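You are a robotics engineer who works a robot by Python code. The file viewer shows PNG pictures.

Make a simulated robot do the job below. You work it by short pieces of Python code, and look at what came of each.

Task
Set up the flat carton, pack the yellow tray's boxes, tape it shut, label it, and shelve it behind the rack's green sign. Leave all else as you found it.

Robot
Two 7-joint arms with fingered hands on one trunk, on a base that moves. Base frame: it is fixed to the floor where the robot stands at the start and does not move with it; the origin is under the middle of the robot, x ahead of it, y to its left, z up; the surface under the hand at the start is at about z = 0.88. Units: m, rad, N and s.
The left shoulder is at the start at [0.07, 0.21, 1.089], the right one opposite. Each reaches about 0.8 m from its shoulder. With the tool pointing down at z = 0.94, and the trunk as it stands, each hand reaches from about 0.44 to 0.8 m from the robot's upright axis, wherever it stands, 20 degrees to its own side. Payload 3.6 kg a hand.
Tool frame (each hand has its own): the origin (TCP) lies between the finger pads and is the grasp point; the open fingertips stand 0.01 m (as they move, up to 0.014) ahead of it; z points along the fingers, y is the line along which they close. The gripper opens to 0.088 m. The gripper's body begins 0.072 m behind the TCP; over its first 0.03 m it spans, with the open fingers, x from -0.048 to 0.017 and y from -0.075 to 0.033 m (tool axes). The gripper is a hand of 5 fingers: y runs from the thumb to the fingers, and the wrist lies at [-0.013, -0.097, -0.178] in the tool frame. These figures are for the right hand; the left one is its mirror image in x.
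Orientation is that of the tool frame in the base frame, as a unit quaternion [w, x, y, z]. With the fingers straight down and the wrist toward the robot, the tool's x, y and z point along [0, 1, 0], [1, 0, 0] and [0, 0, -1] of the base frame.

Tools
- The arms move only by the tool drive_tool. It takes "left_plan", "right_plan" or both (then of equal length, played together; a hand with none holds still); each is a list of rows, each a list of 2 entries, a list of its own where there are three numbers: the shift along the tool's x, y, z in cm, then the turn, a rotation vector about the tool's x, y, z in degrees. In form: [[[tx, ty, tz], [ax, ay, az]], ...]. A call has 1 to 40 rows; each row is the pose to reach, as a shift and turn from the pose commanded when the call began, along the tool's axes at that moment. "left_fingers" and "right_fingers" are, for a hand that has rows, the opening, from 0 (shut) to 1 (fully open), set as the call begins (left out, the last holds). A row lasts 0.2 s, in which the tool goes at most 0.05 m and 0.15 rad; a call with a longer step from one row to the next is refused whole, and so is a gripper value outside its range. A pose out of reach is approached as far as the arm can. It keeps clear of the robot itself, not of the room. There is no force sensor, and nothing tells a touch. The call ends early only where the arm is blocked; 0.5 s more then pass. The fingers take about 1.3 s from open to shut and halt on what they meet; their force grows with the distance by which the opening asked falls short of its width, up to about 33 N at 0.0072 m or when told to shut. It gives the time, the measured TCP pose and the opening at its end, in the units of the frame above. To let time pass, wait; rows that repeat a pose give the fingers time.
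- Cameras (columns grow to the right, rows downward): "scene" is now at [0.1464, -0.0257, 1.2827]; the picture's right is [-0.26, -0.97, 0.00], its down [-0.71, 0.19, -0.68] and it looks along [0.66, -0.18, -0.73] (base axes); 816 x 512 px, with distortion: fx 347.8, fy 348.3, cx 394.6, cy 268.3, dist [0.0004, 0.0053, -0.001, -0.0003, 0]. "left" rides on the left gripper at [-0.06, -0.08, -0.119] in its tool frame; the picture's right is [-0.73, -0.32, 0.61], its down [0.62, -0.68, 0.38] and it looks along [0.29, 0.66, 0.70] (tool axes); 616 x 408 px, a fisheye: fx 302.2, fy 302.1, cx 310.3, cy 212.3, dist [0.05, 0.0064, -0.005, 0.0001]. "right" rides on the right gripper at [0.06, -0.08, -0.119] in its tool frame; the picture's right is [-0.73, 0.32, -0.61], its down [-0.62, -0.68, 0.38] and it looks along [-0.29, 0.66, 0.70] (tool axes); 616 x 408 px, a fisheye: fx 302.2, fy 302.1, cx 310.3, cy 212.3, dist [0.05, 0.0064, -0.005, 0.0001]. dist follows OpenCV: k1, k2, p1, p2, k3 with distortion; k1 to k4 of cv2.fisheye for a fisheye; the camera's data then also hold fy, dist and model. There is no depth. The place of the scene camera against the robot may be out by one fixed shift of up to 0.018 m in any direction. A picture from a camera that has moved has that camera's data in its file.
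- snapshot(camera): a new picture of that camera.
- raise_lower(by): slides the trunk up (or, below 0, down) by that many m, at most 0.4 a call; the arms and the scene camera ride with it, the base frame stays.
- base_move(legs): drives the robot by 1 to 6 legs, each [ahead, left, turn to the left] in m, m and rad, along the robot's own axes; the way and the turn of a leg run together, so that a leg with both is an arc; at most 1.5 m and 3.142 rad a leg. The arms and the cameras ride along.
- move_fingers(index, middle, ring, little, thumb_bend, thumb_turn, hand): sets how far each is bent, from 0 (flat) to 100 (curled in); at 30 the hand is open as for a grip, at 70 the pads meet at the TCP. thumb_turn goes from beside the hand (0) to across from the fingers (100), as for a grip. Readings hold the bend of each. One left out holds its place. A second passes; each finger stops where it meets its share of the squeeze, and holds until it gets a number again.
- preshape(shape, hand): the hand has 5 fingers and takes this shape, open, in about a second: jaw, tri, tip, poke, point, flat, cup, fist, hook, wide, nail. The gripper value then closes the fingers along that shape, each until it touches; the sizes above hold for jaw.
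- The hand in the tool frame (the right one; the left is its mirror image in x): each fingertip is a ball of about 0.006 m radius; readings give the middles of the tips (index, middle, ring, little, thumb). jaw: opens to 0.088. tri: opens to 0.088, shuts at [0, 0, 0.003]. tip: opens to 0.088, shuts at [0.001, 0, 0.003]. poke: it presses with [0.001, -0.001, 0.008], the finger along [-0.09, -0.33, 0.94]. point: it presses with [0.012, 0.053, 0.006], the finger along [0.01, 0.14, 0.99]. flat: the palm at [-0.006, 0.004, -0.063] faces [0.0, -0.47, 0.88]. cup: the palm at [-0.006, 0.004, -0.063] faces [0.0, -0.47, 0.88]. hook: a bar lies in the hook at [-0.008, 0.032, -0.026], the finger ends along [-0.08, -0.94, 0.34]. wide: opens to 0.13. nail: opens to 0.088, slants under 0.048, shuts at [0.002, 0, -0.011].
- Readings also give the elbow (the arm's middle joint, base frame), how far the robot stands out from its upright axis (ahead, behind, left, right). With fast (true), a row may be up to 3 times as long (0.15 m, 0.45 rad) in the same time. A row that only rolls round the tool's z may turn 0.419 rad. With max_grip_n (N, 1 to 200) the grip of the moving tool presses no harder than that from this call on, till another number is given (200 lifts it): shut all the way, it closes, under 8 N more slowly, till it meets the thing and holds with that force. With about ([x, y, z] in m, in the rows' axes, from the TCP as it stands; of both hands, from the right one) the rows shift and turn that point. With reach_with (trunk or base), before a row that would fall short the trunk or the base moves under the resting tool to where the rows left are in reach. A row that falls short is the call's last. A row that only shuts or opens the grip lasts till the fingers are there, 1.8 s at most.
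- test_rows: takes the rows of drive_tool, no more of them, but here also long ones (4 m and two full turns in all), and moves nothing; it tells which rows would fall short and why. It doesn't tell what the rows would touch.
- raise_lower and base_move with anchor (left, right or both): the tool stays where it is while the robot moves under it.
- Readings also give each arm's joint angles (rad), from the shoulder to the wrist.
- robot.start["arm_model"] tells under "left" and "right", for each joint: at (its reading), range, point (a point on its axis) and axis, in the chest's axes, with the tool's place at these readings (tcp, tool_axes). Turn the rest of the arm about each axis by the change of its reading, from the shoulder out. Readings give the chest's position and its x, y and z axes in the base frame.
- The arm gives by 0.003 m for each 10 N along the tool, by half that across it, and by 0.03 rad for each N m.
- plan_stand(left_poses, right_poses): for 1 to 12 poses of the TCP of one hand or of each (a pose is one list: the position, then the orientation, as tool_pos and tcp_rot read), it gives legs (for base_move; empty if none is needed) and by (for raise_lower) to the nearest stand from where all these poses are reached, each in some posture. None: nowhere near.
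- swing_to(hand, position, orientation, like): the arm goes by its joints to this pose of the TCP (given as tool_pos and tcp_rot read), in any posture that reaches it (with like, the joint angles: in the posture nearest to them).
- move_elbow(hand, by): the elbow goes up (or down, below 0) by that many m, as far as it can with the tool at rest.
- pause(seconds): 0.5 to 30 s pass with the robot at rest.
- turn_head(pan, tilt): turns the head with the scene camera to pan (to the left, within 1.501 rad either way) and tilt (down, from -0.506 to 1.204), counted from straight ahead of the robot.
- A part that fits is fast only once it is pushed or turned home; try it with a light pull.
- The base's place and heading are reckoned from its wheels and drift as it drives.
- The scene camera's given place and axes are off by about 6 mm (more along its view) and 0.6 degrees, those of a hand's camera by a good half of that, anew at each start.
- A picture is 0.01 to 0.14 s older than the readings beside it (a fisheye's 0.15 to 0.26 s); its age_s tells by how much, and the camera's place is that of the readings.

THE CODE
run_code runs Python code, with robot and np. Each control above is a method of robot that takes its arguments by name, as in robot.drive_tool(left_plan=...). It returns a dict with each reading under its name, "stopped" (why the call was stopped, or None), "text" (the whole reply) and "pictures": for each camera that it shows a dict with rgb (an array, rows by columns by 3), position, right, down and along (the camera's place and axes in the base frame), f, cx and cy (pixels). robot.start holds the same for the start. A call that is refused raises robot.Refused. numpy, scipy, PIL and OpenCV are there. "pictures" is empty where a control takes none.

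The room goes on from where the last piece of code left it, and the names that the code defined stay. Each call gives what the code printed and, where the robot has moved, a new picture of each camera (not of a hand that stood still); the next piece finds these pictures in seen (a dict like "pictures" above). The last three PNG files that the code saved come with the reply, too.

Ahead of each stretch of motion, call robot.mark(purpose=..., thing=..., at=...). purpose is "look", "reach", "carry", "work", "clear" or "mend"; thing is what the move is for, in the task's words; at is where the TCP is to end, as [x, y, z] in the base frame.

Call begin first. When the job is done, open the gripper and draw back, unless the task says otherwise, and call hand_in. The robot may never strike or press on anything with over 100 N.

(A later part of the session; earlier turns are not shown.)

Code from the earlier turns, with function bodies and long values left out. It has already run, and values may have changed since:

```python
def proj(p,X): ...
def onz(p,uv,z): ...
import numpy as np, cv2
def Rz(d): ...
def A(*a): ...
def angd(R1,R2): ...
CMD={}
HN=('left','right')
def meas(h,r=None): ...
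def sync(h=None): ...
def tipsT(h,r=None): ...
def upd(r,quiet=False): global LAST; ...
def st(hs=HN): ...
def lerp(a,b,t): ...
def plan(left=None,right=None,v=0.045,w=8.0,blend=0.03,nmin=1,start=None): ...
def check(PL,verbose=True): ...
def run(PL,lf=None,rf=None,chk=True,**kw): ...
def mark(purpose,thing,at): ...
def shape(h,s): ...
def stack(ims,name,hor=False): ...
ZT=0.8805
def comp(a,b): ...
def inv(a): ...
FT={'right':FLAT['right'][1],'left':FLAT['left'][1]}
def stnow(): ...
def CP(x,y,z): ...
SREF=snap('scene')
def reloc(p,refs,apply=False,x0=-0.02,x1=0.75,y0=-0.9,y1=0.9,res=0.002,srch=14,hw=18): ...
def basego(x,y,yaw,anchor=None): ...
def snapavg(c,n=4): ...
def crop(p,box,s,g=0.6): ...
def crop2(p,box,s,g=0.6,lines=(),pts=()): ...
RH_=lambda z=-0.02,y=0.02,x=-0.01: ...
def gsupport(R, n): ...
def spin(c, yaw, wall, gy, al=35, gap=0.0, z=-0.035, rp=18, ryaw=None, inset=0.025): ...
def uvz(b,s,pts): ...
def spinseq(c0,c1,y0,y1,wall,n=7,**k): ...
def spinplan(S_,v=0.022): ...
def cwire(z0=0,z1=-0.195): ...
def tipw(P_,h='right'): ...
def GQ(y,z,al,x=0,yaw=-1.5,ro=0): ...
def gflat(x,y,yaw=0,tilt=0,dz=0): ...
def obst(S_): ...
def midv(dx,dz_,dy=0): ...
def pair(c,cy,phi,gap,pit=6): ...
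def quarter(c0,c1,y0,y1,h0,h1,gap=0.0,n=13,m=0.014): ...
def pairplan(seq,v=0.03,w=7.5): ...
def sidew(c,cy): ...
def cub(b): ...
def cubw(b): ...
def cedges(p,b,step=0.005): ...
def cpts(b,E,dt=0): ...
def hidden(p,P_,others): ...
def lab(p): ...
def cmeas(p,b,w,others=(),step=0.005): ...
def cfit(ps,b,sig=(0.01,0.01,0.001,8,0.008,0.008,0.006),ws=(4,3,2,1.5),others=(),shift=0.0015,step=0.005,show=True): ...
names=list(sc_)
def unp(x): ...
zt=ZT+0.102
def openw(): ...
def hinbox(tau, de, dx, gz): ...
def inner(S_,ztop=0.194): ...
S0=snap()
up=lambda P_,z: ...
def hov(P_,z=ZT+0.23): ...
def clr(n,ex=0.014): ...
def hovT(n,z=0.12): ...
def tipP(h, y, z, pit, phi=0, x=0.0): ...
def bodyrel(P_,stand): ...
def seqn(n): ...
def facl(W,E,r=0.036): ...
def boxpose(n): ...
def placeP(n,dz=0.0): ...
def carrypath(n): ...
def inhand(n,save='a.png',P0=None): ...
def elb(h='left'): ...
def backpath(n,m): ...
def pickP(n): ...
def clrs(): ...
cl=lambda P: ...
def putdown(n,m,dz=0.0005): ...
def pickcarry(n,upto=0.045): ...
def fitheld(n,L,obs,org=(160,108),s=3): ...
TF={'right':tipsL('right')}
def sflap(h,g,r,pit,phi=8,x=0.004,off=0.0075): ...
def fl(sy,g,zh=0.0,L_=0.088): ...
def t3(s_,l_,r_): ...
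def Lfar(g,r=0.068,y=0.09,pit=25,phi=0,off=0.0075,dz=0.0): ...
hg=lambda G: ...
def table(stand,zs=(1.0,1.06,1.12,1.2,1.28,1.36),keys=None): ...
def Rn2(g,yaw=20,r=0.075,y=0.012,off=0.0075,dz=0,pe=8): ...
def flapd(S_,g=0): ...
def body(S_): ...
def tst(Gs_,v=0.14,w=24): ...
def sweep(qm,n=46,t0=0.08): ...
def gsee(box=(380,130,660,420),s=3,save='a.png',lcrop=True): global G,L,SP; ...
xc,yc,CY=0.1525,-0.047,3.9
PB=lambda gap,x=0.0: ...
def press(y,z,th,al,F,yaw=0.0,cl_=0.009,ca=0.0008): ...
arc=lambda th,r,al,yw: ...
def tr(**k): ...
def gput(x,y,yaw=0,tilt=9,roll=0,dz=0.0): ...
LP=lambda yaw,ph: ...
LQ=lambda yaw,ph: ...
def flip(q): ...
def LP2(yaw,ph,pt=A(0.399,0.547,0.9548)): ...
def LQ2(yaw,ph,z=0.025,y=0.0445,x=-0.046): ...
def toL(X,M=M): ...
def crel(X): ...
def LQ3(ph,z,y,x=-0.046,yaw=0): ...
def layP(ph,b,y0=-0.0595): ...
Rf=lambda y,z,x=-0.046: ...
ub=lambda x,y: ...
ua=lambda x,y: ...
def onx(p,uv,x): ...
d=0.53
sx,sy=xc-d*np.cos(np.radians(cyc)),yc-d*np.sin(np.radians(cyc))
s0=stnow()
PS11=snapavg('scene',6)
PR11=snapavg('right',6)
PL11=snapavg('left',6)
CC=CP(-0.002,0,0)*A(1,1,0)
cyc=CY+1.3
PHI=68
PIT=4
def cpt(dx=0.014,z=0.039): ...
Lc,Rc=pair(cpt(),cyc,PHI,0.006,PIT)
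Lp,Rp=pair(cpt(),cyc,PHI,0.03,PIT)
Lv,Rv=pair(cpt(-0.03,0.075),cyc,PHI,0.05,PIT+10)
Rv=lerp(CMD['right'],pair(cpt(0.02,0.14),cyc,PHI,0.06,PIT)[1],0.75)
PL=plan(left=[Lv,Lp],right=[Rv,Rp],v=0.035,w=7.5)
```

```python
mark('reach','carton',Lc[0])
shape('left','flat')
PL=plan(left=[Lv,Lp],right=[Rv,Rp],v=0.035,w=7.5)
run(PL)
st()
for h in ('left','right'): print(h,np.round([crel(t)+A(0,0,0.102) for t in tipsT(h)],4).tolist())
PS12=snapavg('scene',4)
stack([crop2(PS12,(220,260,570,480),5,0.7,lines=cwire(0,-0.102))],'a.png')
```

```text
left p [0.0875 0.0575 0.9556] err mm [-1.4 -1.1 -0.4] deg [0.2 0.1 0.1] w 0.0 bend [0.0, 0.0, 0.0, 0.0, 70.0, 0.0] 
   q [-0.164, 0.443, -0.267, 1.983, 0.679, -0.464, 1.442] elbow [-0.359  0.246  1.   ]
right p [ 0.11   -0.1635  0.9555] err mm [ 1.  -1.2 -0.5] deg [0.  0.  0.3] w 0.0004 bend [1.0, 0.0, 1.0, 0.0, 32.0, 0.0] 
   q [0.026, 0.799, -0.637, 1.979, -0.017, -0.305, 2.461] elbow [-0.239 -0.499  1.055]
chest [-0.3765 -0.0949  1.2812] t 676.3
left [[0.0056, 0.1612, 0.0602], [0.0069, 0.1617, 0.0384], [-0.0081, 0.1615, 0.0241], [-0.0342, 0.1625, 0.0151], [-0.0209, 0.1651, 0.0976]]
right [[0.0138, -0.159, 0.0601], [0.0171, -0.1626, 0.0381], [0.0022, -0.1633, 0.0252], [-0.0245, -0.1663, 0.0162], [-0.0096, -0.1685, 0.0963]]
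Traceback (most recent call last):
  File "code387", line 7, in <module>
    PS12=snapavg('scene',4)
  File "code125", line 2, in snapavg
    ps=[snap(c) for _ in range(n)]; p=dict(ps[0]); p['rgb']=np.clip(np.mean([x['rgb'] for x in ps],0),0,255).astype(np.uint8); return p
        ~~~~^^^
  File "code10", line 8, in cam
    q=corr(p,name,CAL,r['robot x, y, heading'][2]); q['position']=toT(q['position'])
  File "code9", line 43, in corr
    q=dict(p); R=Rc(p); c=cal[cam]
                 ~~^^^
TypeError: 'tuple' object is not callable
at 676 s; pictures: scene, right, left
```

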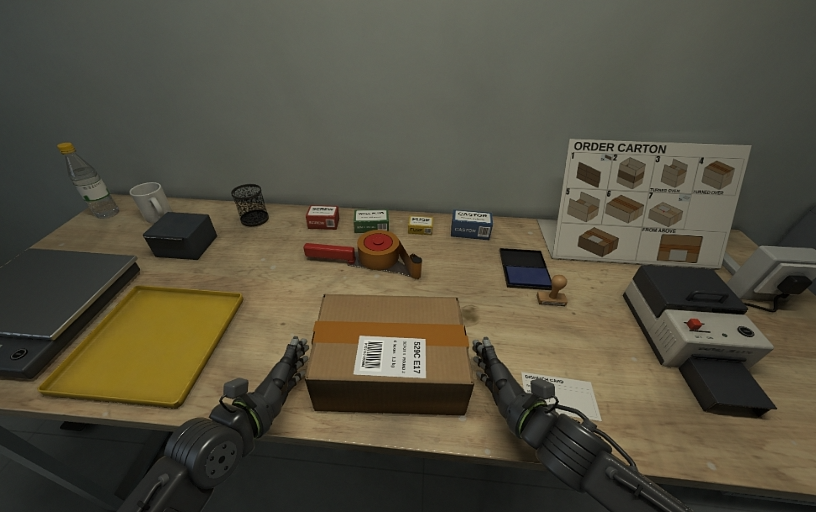

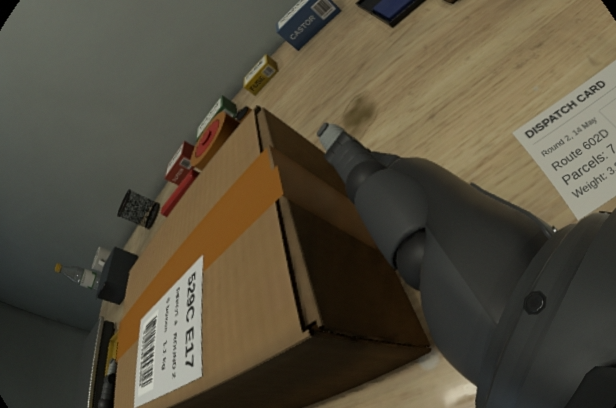

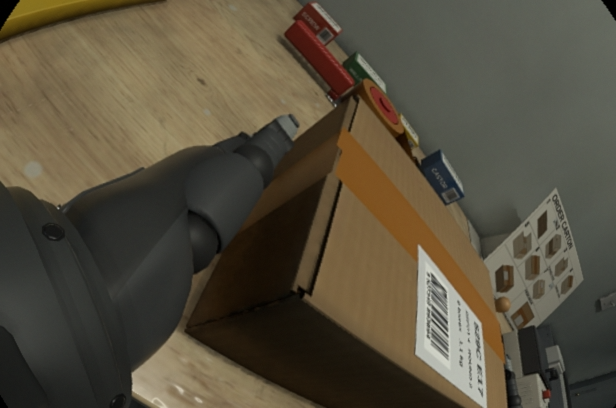

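```python
RC_=Rc
def Rc(p): return np.array([p['right'],p['down'],p['along']],float)
import types
used={}
for n in ['snap','snapavg','cam','corr','proj','onz','onplane','tri','crop','crop2','reloc','plan','run','check','sync','meas','tipsT','tipsL','st','stnow','upd','trunk','basego','best','mark','pair','paddleP','pairplan','cwire','CP','fing','shape','swing','emu','lerp','at','about','comp','inv','toT']:
    f=globals().get(n)
    if isinstance(f,types.FunctionType):
        def names(c):
            s=set(c.co_names)
            for k in c.co_consts:
                if isinstance(k,types.CodeType): s|=names(k)
            return s
        for m in names(f.__code__):
            if m in globals() and not callable(globals()[m]): used.setdefault(m,[]).append(n)
print(used)
PS12=snapavg('scene',4)
print(reloc(PS12,[SREF,S0],apply=False))
stack([crop2(PS12,(220,260,570,480),5,0.7,lines=cwire(0,-0.102),pts=list(tipsT('left'))+list(tipsT('right')))],'a.png')
```

```text
{'robot': ['snap', 'run', 'check', 'trunk', 'basego', 'mark', 'fing', 'shape', 'swing'], 'np': ['snapavg', 'corr', 'proj', 'onplane', 'tri', 'crop', 'crop2', 'reloc', 'check', 'tipsT', 'tipsL', 'st', 'stnow', 'trunk', 'basego', 'best', 'paddleP', 'pairplan', 'at', 'toT'], 'CAL': ['cam'], 'LAST': ['cam', 'meas', 'tipsT', 'st', 'upd'], 'T': ['cam', 'proj', 'reloc', 'meas', 'tipsT', 'st', 'trunk', 'basego', 'paddleP', 'lerp', 'inv'], 'FR': ['cam', 'meas', 'swing', 'toT'], 'c_': ['proj', 'paddleP'], 'Image': ['crop', 'crop2'], 'ImageDraw': ['crop2'], 'cv2': ['reloc'], 'r_': ['reloc'], 'x': ['reloc'], 'ZT': ['reloc'], 'CMD': ['plan', 'run', 'sync', 'st', 'trunk', 'basego', 'pairplan', 'swing'], 'HN': ['sync', 'trunk', 'basego'], 'FT': ['paddleP'], 'CY': ['CP'], 'yc': ['CP'], 'zt': ['CP'], 'xc': ['CP']}
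reloc n 840 inl 436 d mm [-0.1 -0.1] deg 0.02 rms 1.32 span [-0.01 -0.68] [0.69 0.84]
[-0.0001 -0.0001  0.0249]
at 676 s; pictures: a.png
```

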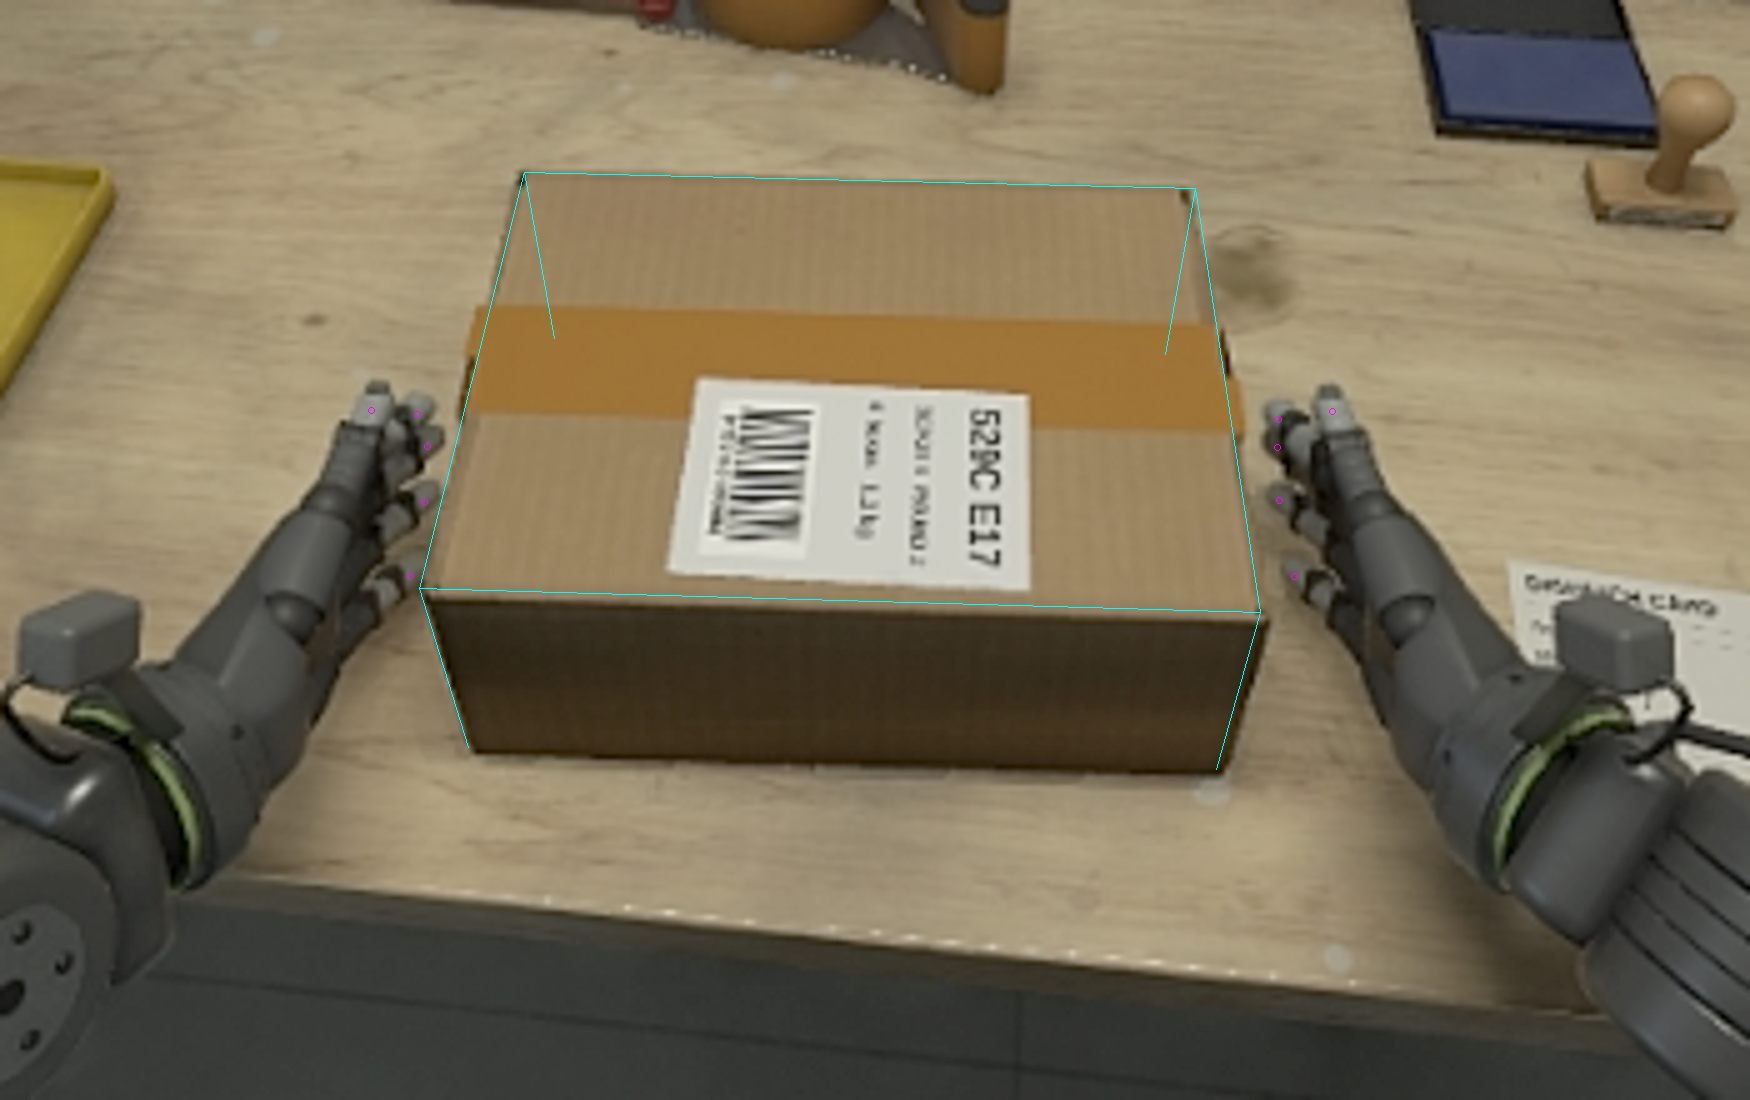

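```python
GAPC=-0.009
mark('reach','carton',Lc[0])
run(pairplan([pair(cpt(),cyc,PHI,0.010,PIT),pair(cpt(),cyc,PHI,0.001,PIT),pair(cpt(),cyc,PHI,GAPC,PIT)],v=0.012))
st()
for h in ('left','right'): print(h,np.round([crel(t)+A(0,0,0.102) for t in tipsT(h)],4).tolist())
PS13=snapavg('scene',4); PL13=snapavg('left',4); PR13=snapavg('right',4)
stack([crop2(PS13,(220,260,570,480),5,0.7,lines=cwire(0,-0.102))],'a.png')
stack([crop(PL13,(130,60,430,360),3,0.6),crop(PR13,(186,60,486,360),3,0.6)],'b.png',True)
```

```text
left p [0.0906 0.0292 0.9572] err mm [-1.8  9.5  1.2] deg [0.7 0.  1.5] w 0.0 bend [0.0, 0.0, 0.0, 0.0, 70.0, 0.0] 
   q [-0.169, 0.3, -0.269, 1.993, 0.529, -0.529, 1.452] elbow [-0.36   0.202  0.989]
right p [ 0.1069 -0.1313  0.9567] err mm [ 1.5 -7.9  0.7] deg [-0.6  0.2 -1.2] w 0.0004 bend [0.0, 0.0, 0.0, 0.0, 32.0, 0.0] 
   q [0.03, 0.688, -0.648, 1.997, -0.068, -0.412, 2.419] elbow [-0.238 -0.477  1.033]
chest [-0.3777 -0.0948  1.2816] t 677.6
left [[0.006, 0.1388, 0.0614], [0.0073, 0.1399, 0.0411], [-0.0067, 0.1402, 0.0254], [-0.0333, 0.138, 0.0176], [-0.0206, 0.141, 0.0983]]
right [[0.0137, -0.1356, 0.0596], [0.0155, -0.1354, 0.0398], [0.0004, -0.1368, 0.0259], [-0.0266, -0.1373, 0.0166], [-0.0132, -0.1372, 0.0984]]
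at 678 s; pictures: scene, right, left, a.png, b.png
```

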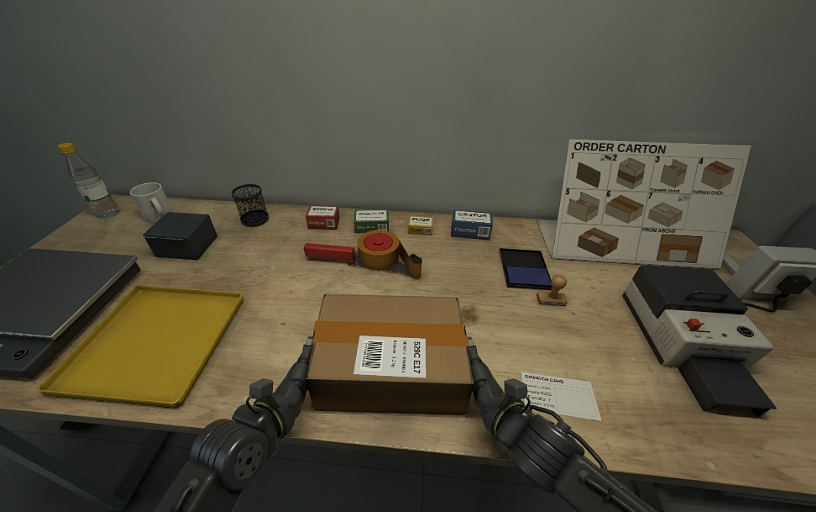

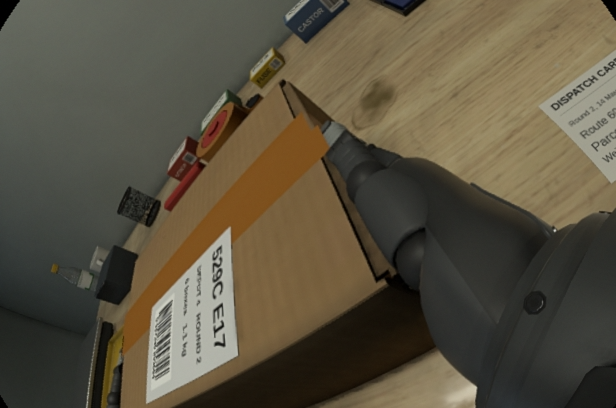

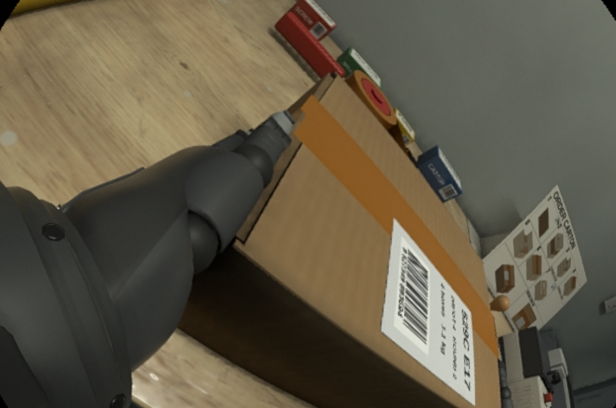

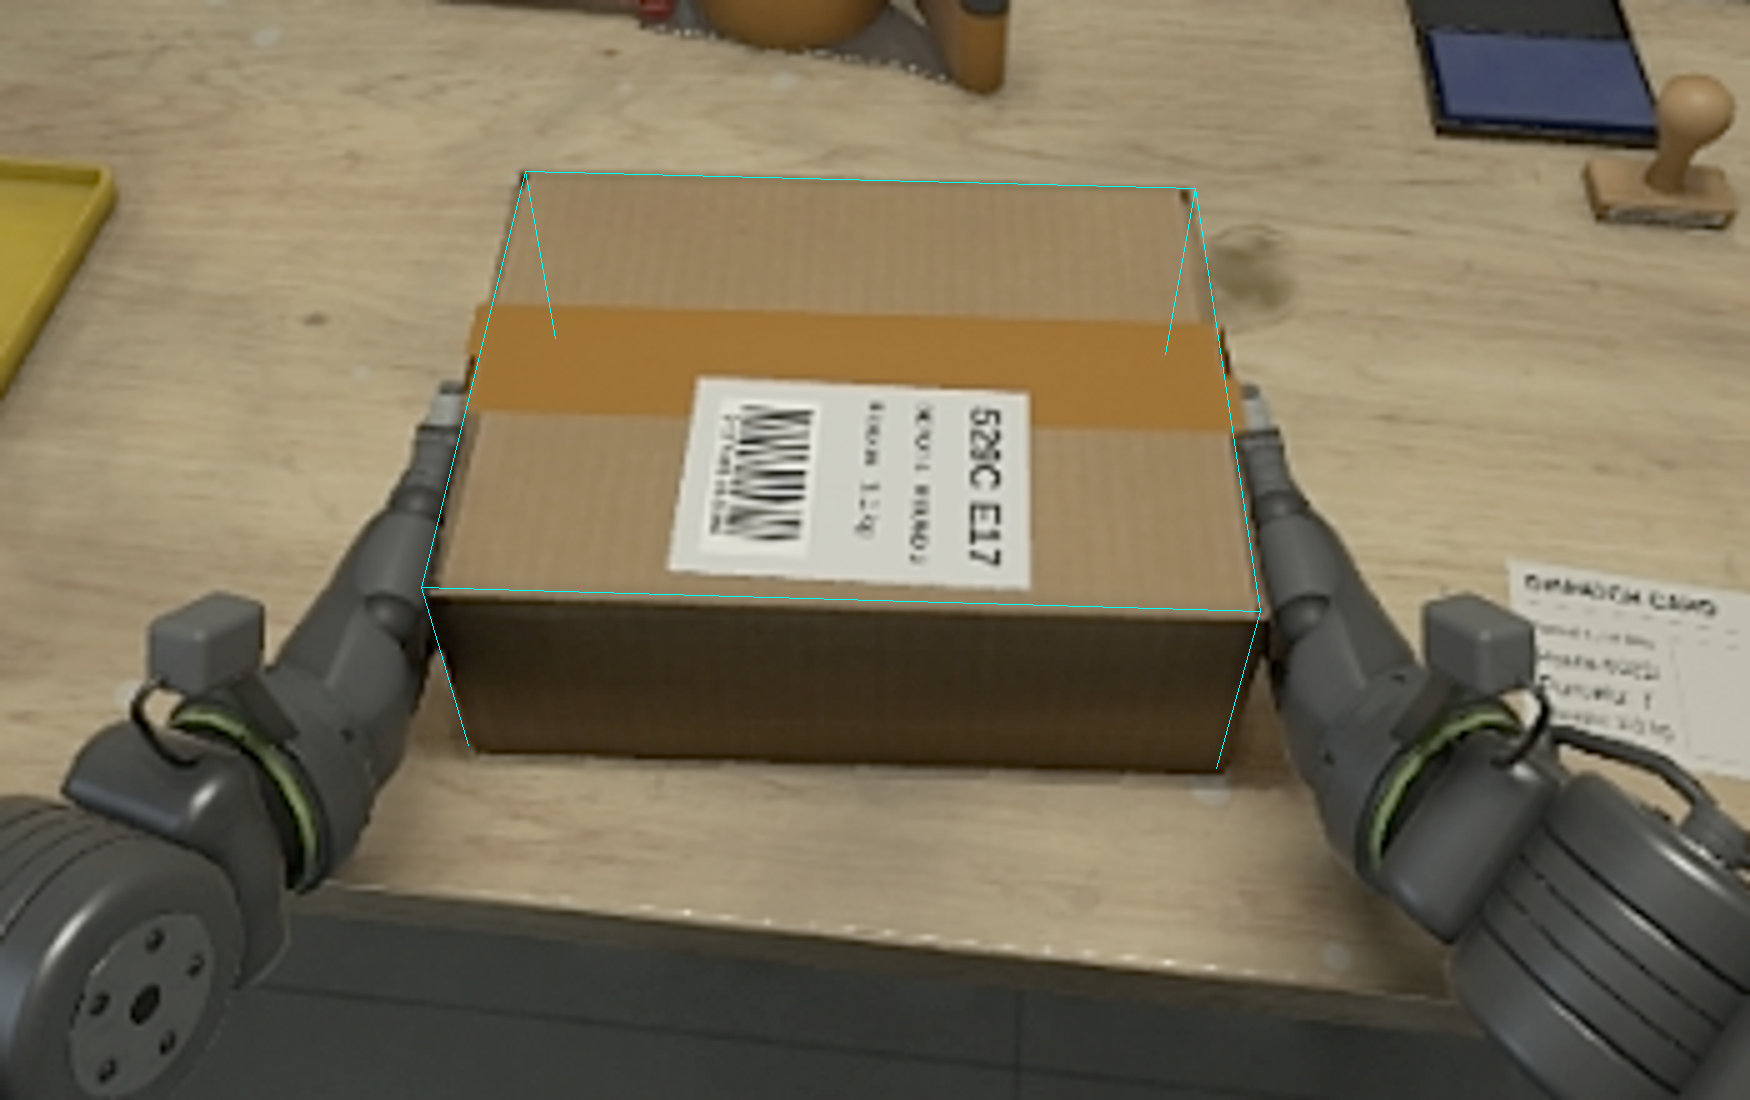

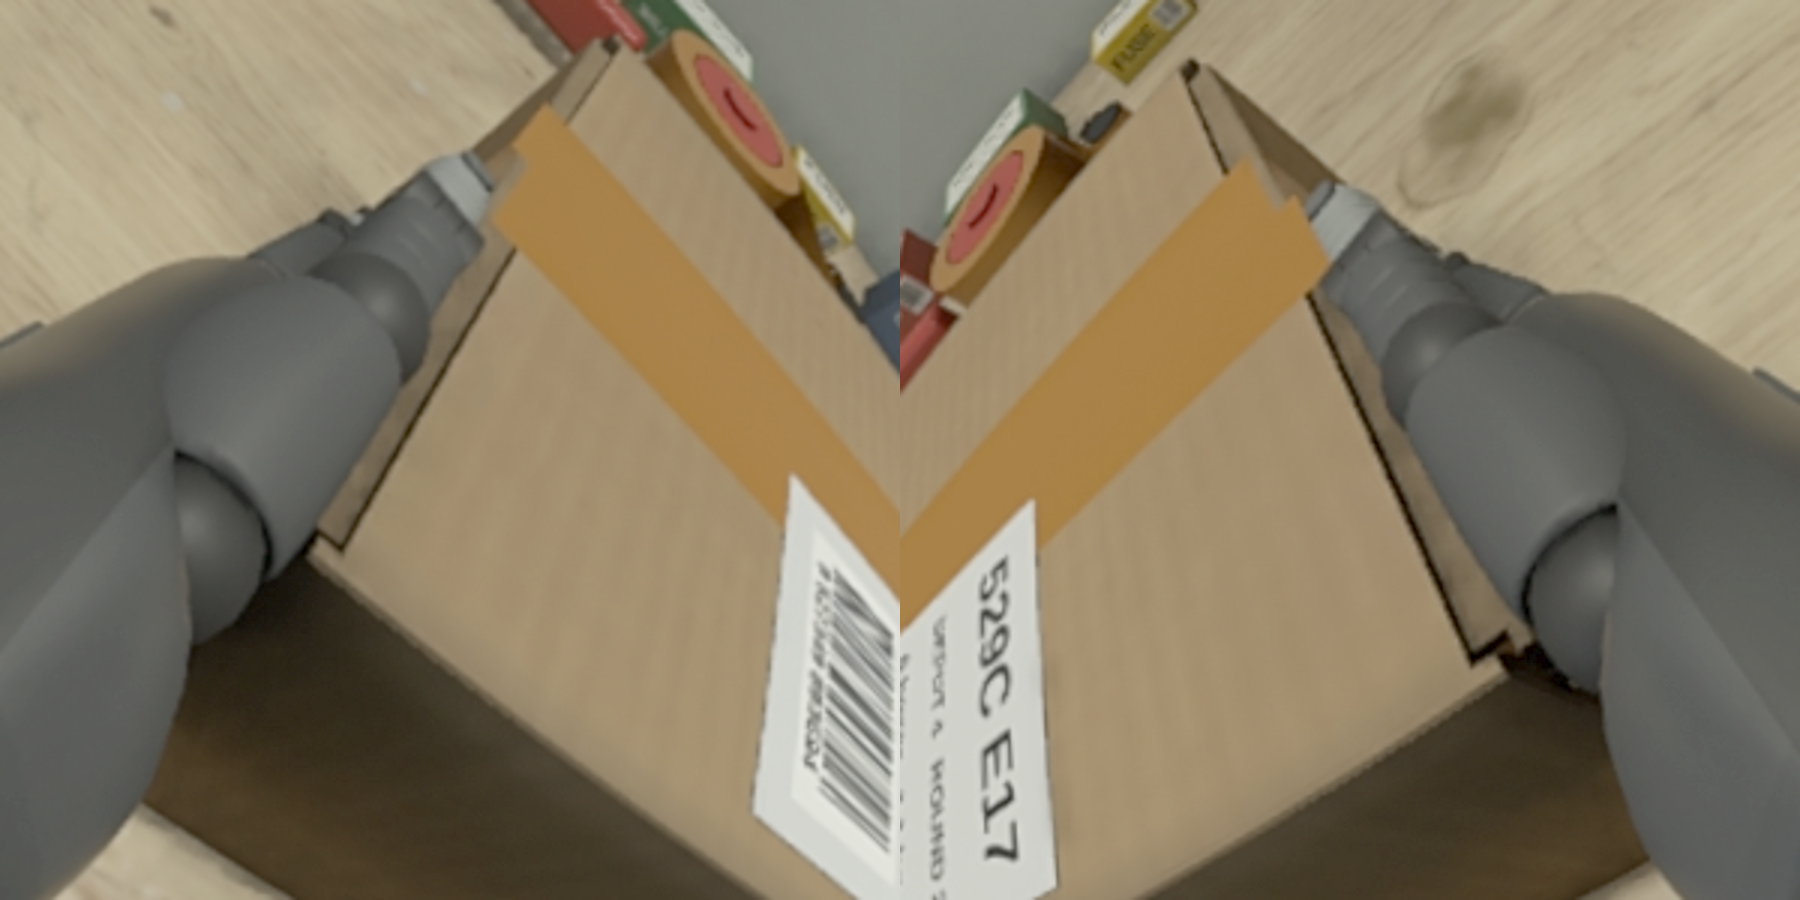

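```python
def chestP():
    s=stnow(); return (A(s[0],s[1],s[3]),Rz(s[2]))
def ride(fn):
    c0=chestP(); old=dict(CMD); r=upd(fn()); Tm=comp(chestP(),inv(c0))
    for h in HN: CMD[h]=comp(Tm,old[h])
    print('stopped',r['stopped'],'stand',np.round(stnow(),3)); return r
def span(): return np.linalg.norm(meas('left')[0]-meas('right')[0])
print('span',span())
mark('carry','carton',A(-1.9,0.0,0.73))
ride(lambda: robot.raise_lower(by=0.03))
st(); print('span',span())
for h in ('left','right'): print(h,np.round([crel(t)+A(0,0,0.102) for t in tipsT(h)],4).tolist())
PS14=snapavg('scene',4); PL14=snapavg('left',4); PR14=snapavg('right',4)
stack([crop2(PS14,(220,260,570,480),5,0.7,lines=cwire(0.03,-0.072))],'a.png')
stack([crop(PL14,(130,60,430,360),3,0.6),crop(PR14,(186,60,486,360),3,0.6)],'b.png',True)
```

```text
span 0.16138212416497685
stopped None stand [-0.375 -0.096  5.632  1.31 ]
left p [0.0924 0.0282 0.9844] err mm [-3.2  9.4 -0.2] deg [0.9 0.6 2.1] w 0.0806 bend [0.0, 0.0, 0.0, 1.0, 70.0, 0.0] 
   q [-0.175, 0.295, -0.265, 1.998, 0.504, -0.538, 1.473] elbow [-0.362  0.2    1.016]
right p [ 0.1082 -0.1337  0.9828] err mm [-0.4 -9.3 -1.8] deg [-0.5  0.8 -1.6] w 0.0808 bend [0.0, 0.0, 0.0, 0.0, 71.0, 0.0] 
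   q [0.03, 0.693, -0.653, 2.002, -0.079, -0.422, 2.44] elbow [-0.239 -0.477  1.062]
chest [-0.3745 -0.0957  1.3102] t 678.8
span 0.16264479702714135
left [[0.0062, 0.1363, 0.0891], [0.0075, 0.1357, 0.0676], [-0.0066, 0.1359, 0.0528], [-0.0338, 0.1346, 0.0447], [-0.0199, 0.1357, 0.126]]
right [[0.0137, -0.1394, 0.0863], [0.0152, -0.1393, 0.0644], [0.0005, -0.1392, 0.0508], [-0.0263, -0.1389, 0.0415], [-0.0123, -0.1402, 0.1214]]
at 679 s; pictures: scene, right, left, a.png, b.png
```

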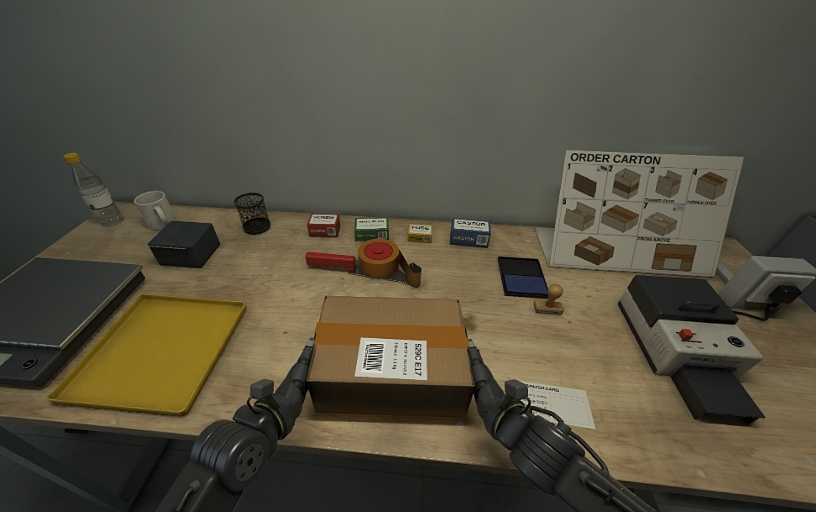

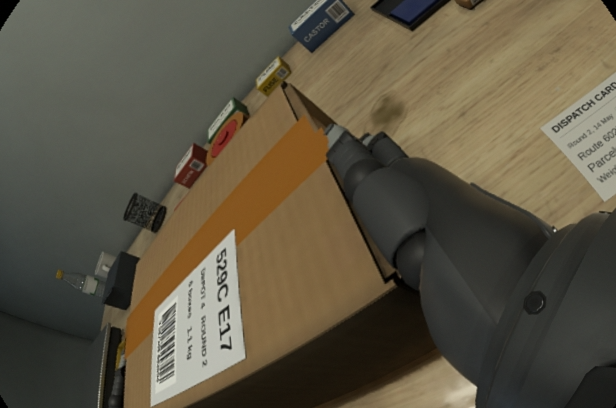

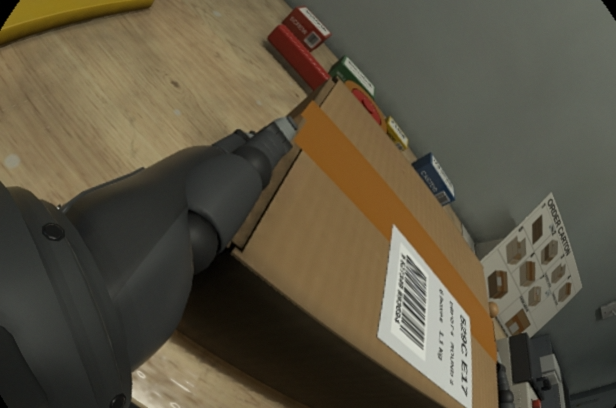

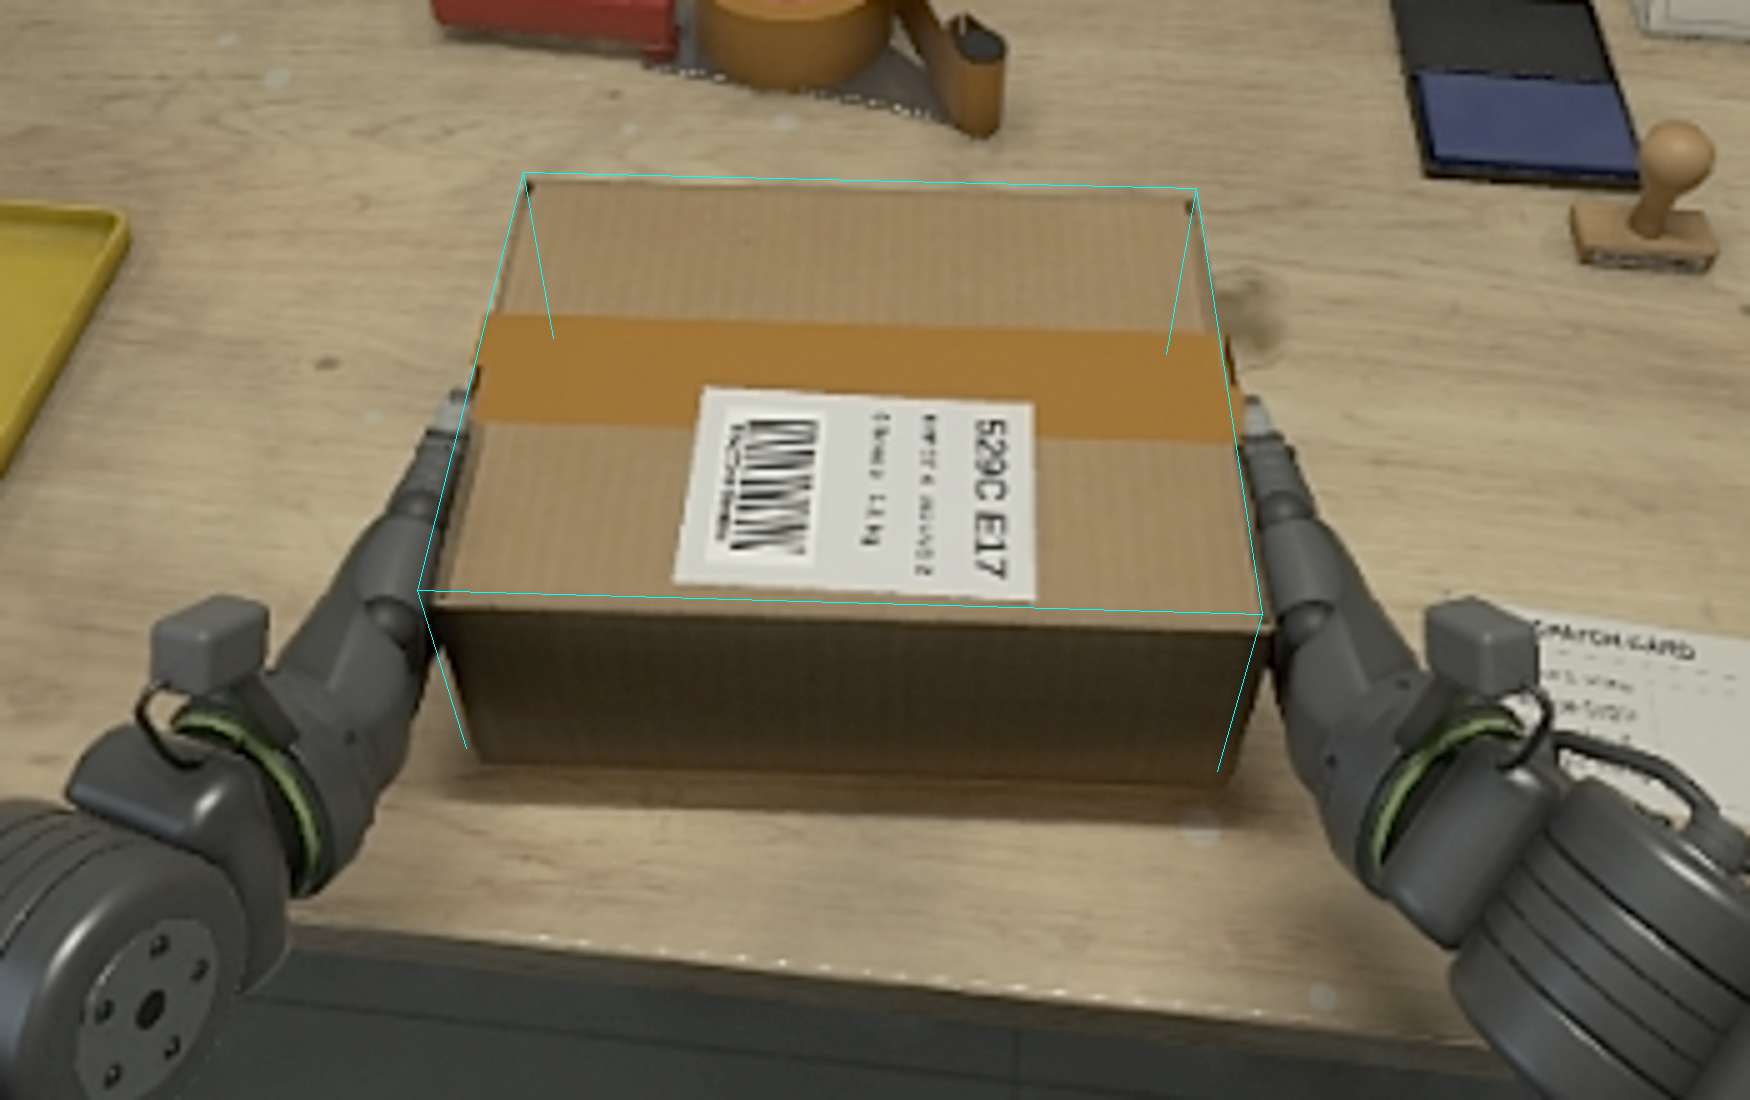

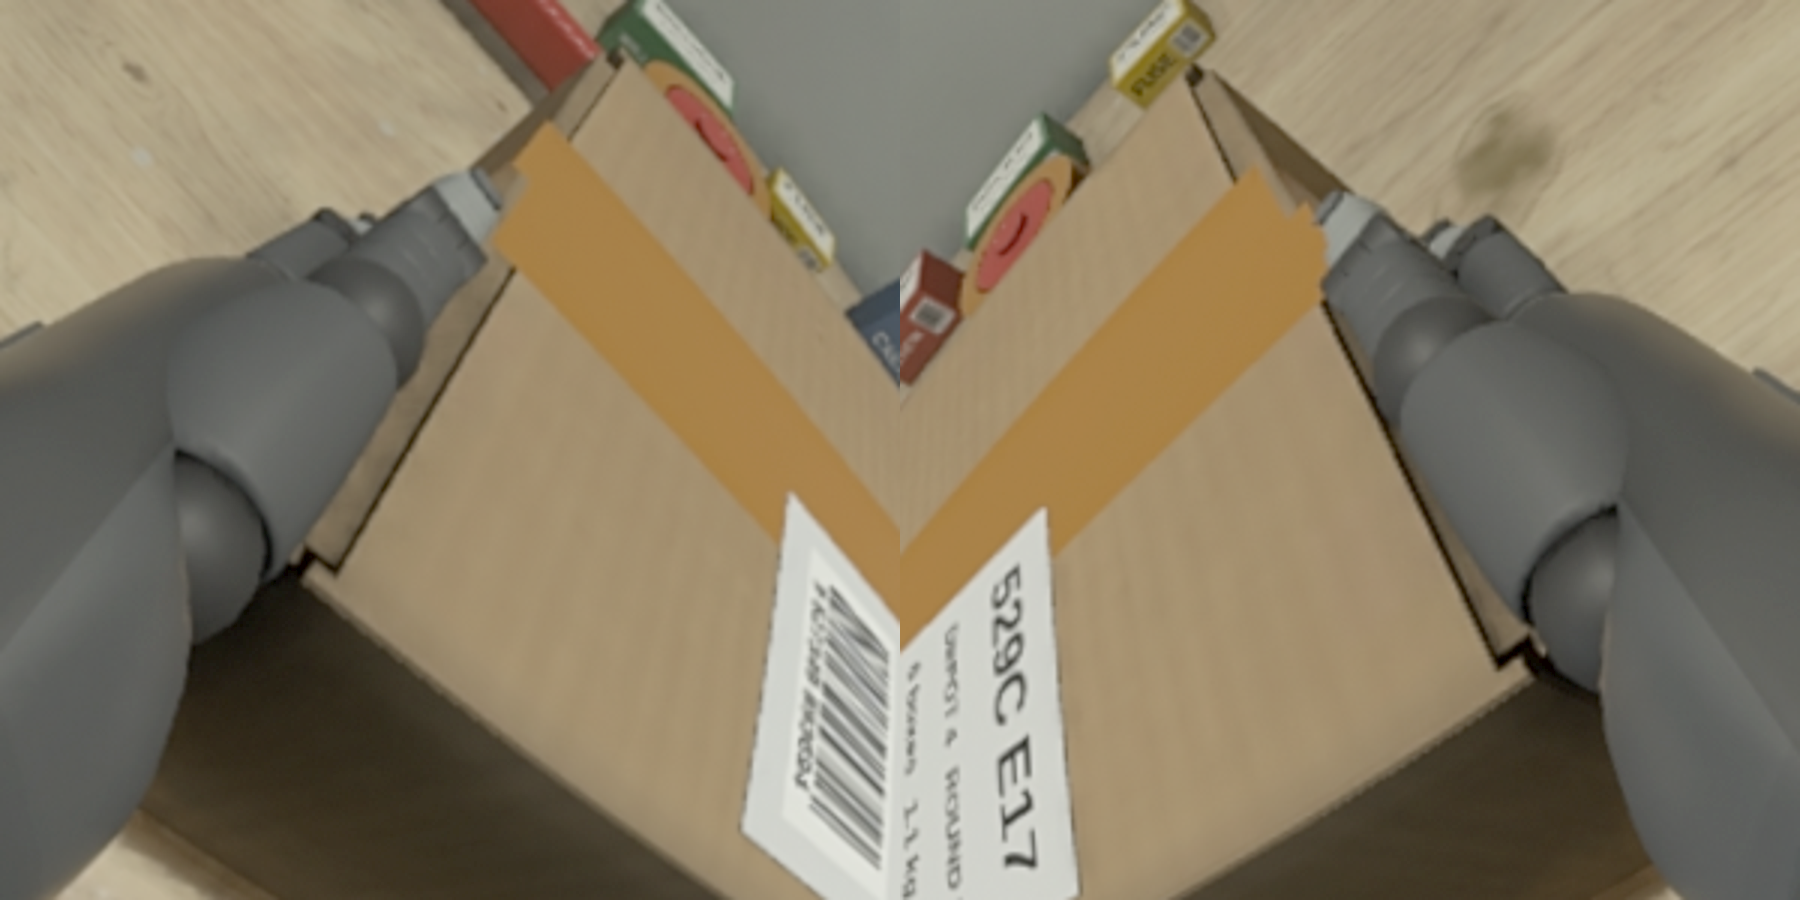

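```python
def legs_to(wps):
    c=stnow()[:3]; out=[]
    for x_,y_,yaw in wps:
        dyaw=(yaw-c[2]+180)%360-180
        d_=Rz(-c[2])@A(x_-c[0],y_-c[1],0); t=np.radians(dyaw); d_=Rz(-dyaw/2)@d_*(1 if abs(t)<1e-6 else (t/2)/np.sin(t/2))
        out.append([float(d_[0]),float(d_[1]),float(t)]); c=(x_,y_,yaw)
    return out
mark('carry','carton',A(-1.9,0.0,0.73))
ride(lambda: robot.base_move(legs=[[-0.08,0.0,0.0]]))
st(); print('span',span())
PL15=snapavg('left',4); PR15=snapavg('right',4)
stack([crop(PL15,(130,60,430,360),3,0.6),crop(PR15,(186,60,486,360),3,0.6)],'b.png',True)
```

```text
stopped None stand [-0.456 -0.103  5.624  1.31 ]
left p [0.0118 0.0209 0.9842] err mm [-2.7  9.6 -0.7] deg [1.3 0.6 2.3] w 0.0806 bend [1.0, 0.0, 0.0, 0.0, 71.0, 0.0] 
   q [-0.178, 0.29, -0.264, 2.004, 0.492, -0.543, 1.471] elbow [-0.446  0.192  1.014]
right p [ 0.0275 -0.1403  0.9836] err mm [-0.1 -8.4 -1.3] deg [-1.1  0.5 -2.2] w 0.0001 bend [0.0, 0.0, 0.0, 0.0, 32.0, 1.0] 
   q [0.019, 0.682, -0.644, 2.007, -0.094, -0.438, 2.438] elbow [-0.325 -0.478  1.063]
chest [-0.4556 -0.1031  1.3105] t 680.8
span 0.16195348097524795
at 681 s; pictures: scene, right, left, b.png
```

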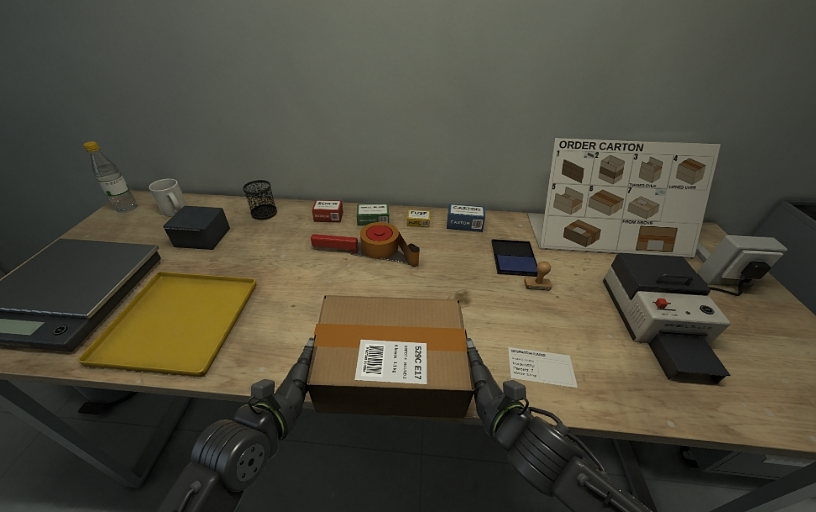

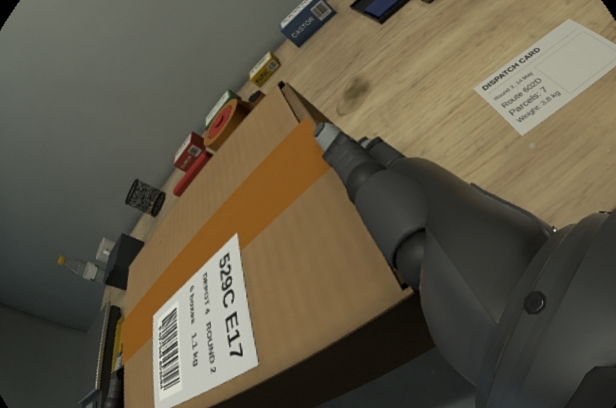

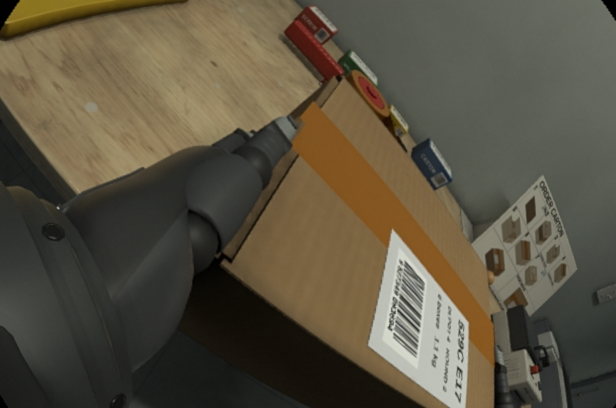

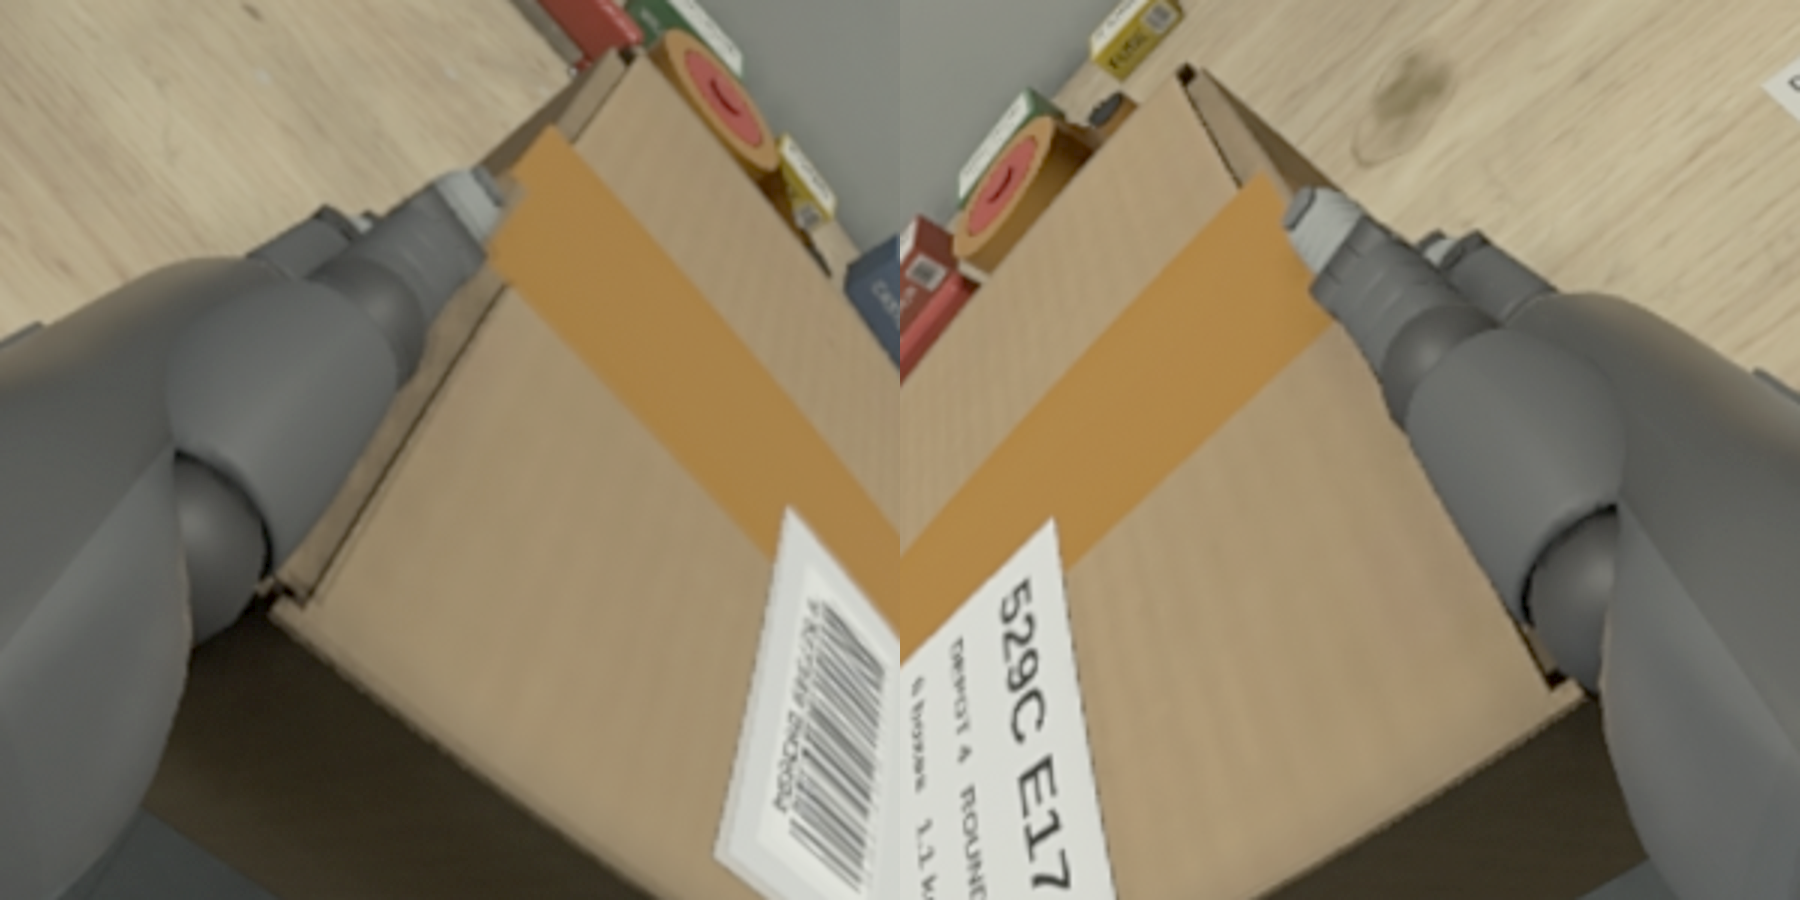

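```python
import cv2
from scipy.optimize import least_squares
from scipy.spatial.transform import Rotation as Rot
PS15=snapavg('scene',4)
def gray(p): return cv2.cvtColor(p['rgb'],cv2.COLOR_RGB2GRAY)
def topfeat(p):
    # features on the carton's top in the reference state
    poly=np.array([np.ravel(proj(p,CP(x_,y_,0)))[:2] for x_,y_ in [(-0.086,-0.07),(-0.086,0),(-0.086,0.065),(0.0,0.065),(0.0,0),(0.0,-0.07)]])
    m=np.zeros(p['rgb'].shape[:2],np.uint8); cv2.fillPoly(m,[np.round(poly).astype(np.int32)],255); m=cv2.dilate(m,np.ones((7,7),np.uint8))
    f=cv2.goodFeaturesToTrack(gray(p),60,0.03,5,mask=m).reshape(-1,2)
    return f,onz(p,f,zt)
REFS={c:(p,)+topfeat(p) for c,p in (('scene',PS13),('left',PL13),('right',PR13))}
# add carton corners seen by the hand cameras
ex={'left':uvz((130,60),3,[(322,545),(610,45),(552,105)]),'right':uvz((186,60),3,[(585,655),(290,68),(347,158)])}
for c in ex:
    p,f,X=REFS[c]; e=np.array(ex[c],np.float32); REFS[c]=(p,np.r_[f,e].astype(np.float32),np.r_[X,onz(p,e,zt)])
C0=CP(0,0,-0.051)
def cpose(pics,guess):
    obs=[]
    for c,q in pics.items():
        p,f,X=REFS[c]
        g,s_,e=cv2.calcOpticalFlowPyrLK(gray(p),gray(q),f.reshape(-1,1,2),None,winSize=(15,15),maxLevel=3)
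        b,s2,e=cv2.calcOpticalFlowPyrLK(gray(q),gray(p),g,None,winSize=(15,15),maxLevel=3)
        ok=(np.linalg.norm(b.reshape(-1,2)-f,axis=1)<0.7)&(s_.ravel()>0)
        obs.append((q,X[ok],g.reshape(-1,2)[ok]))
    def res(v):
        R=guess[1]@Rot.from_rotvec(v[3:]).as_matrix()
        return np.concatenate([(np.array(proj(q,(R@(Rz(CY).T@(X-C0).T)).T+guess[0]+v[:3]))[:,:2]-g).ravel() for q,X,g in obs])
    s=least_squares(res,np.zeros(6),loss='soft_l1',f_scale=0.5)
    P=(guess[0]+s.x[:3],guess[1]@Rot.from_rotvec(s.x[3:]).as_matrix())
    return P,[len(o[1]) for o in obs],np.median(np.abs(s.fun))
def show(P): return np.round(P[0],4),'pitch(near down +)',round(np.degrees(np.arcsin(P[1][2,0])),2),'roll',round(np.degrees(np.arcsin(P[1][2,1])),2),'yaw',round(np.degrees(np.arctan2(P[1][1,0],P[1][0,0])),2)
print(show((C0,Rz(CY))))
P14,n,e=cpose({'scene':PS14,'left':PL14,'right':PR14},(C0+A(0,0,0.025),Rz(CY))); print(show(P14),n,e)
P15,n,e=cpose({'scene':PS15,'left':PL15,'right':PR15},(C0+A(-0.08,-0.008,0.025),Rz(CY))); print(show(P15),n,e)
```

```text
(array([ 0.1525, -0.047 ,  0.9315]), 'pitch(near down +)', np.float64(0.0), 'roll', np.float64(0.0), 'yaw', np.float64(3.9))
(array([ 0.1539, -0.0484,  0.9562]), 'pitch(near down +)', np.float64(0.33), 'roll', np.float64(0.64), 'yaw', np.float64(3.79)) [28, 59, 62] 0.8358279775532651
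(array([ 0.0712, -0.0569,  0.9555]), 'pitch(near down +)', np.float64(2.95), 'roll', np.float64(0.73), 'yaw', np.float64(3.8)) [32, 53, 39] 0.199063848844645
at 681 s; pictures: none, as the robot has not moved
```

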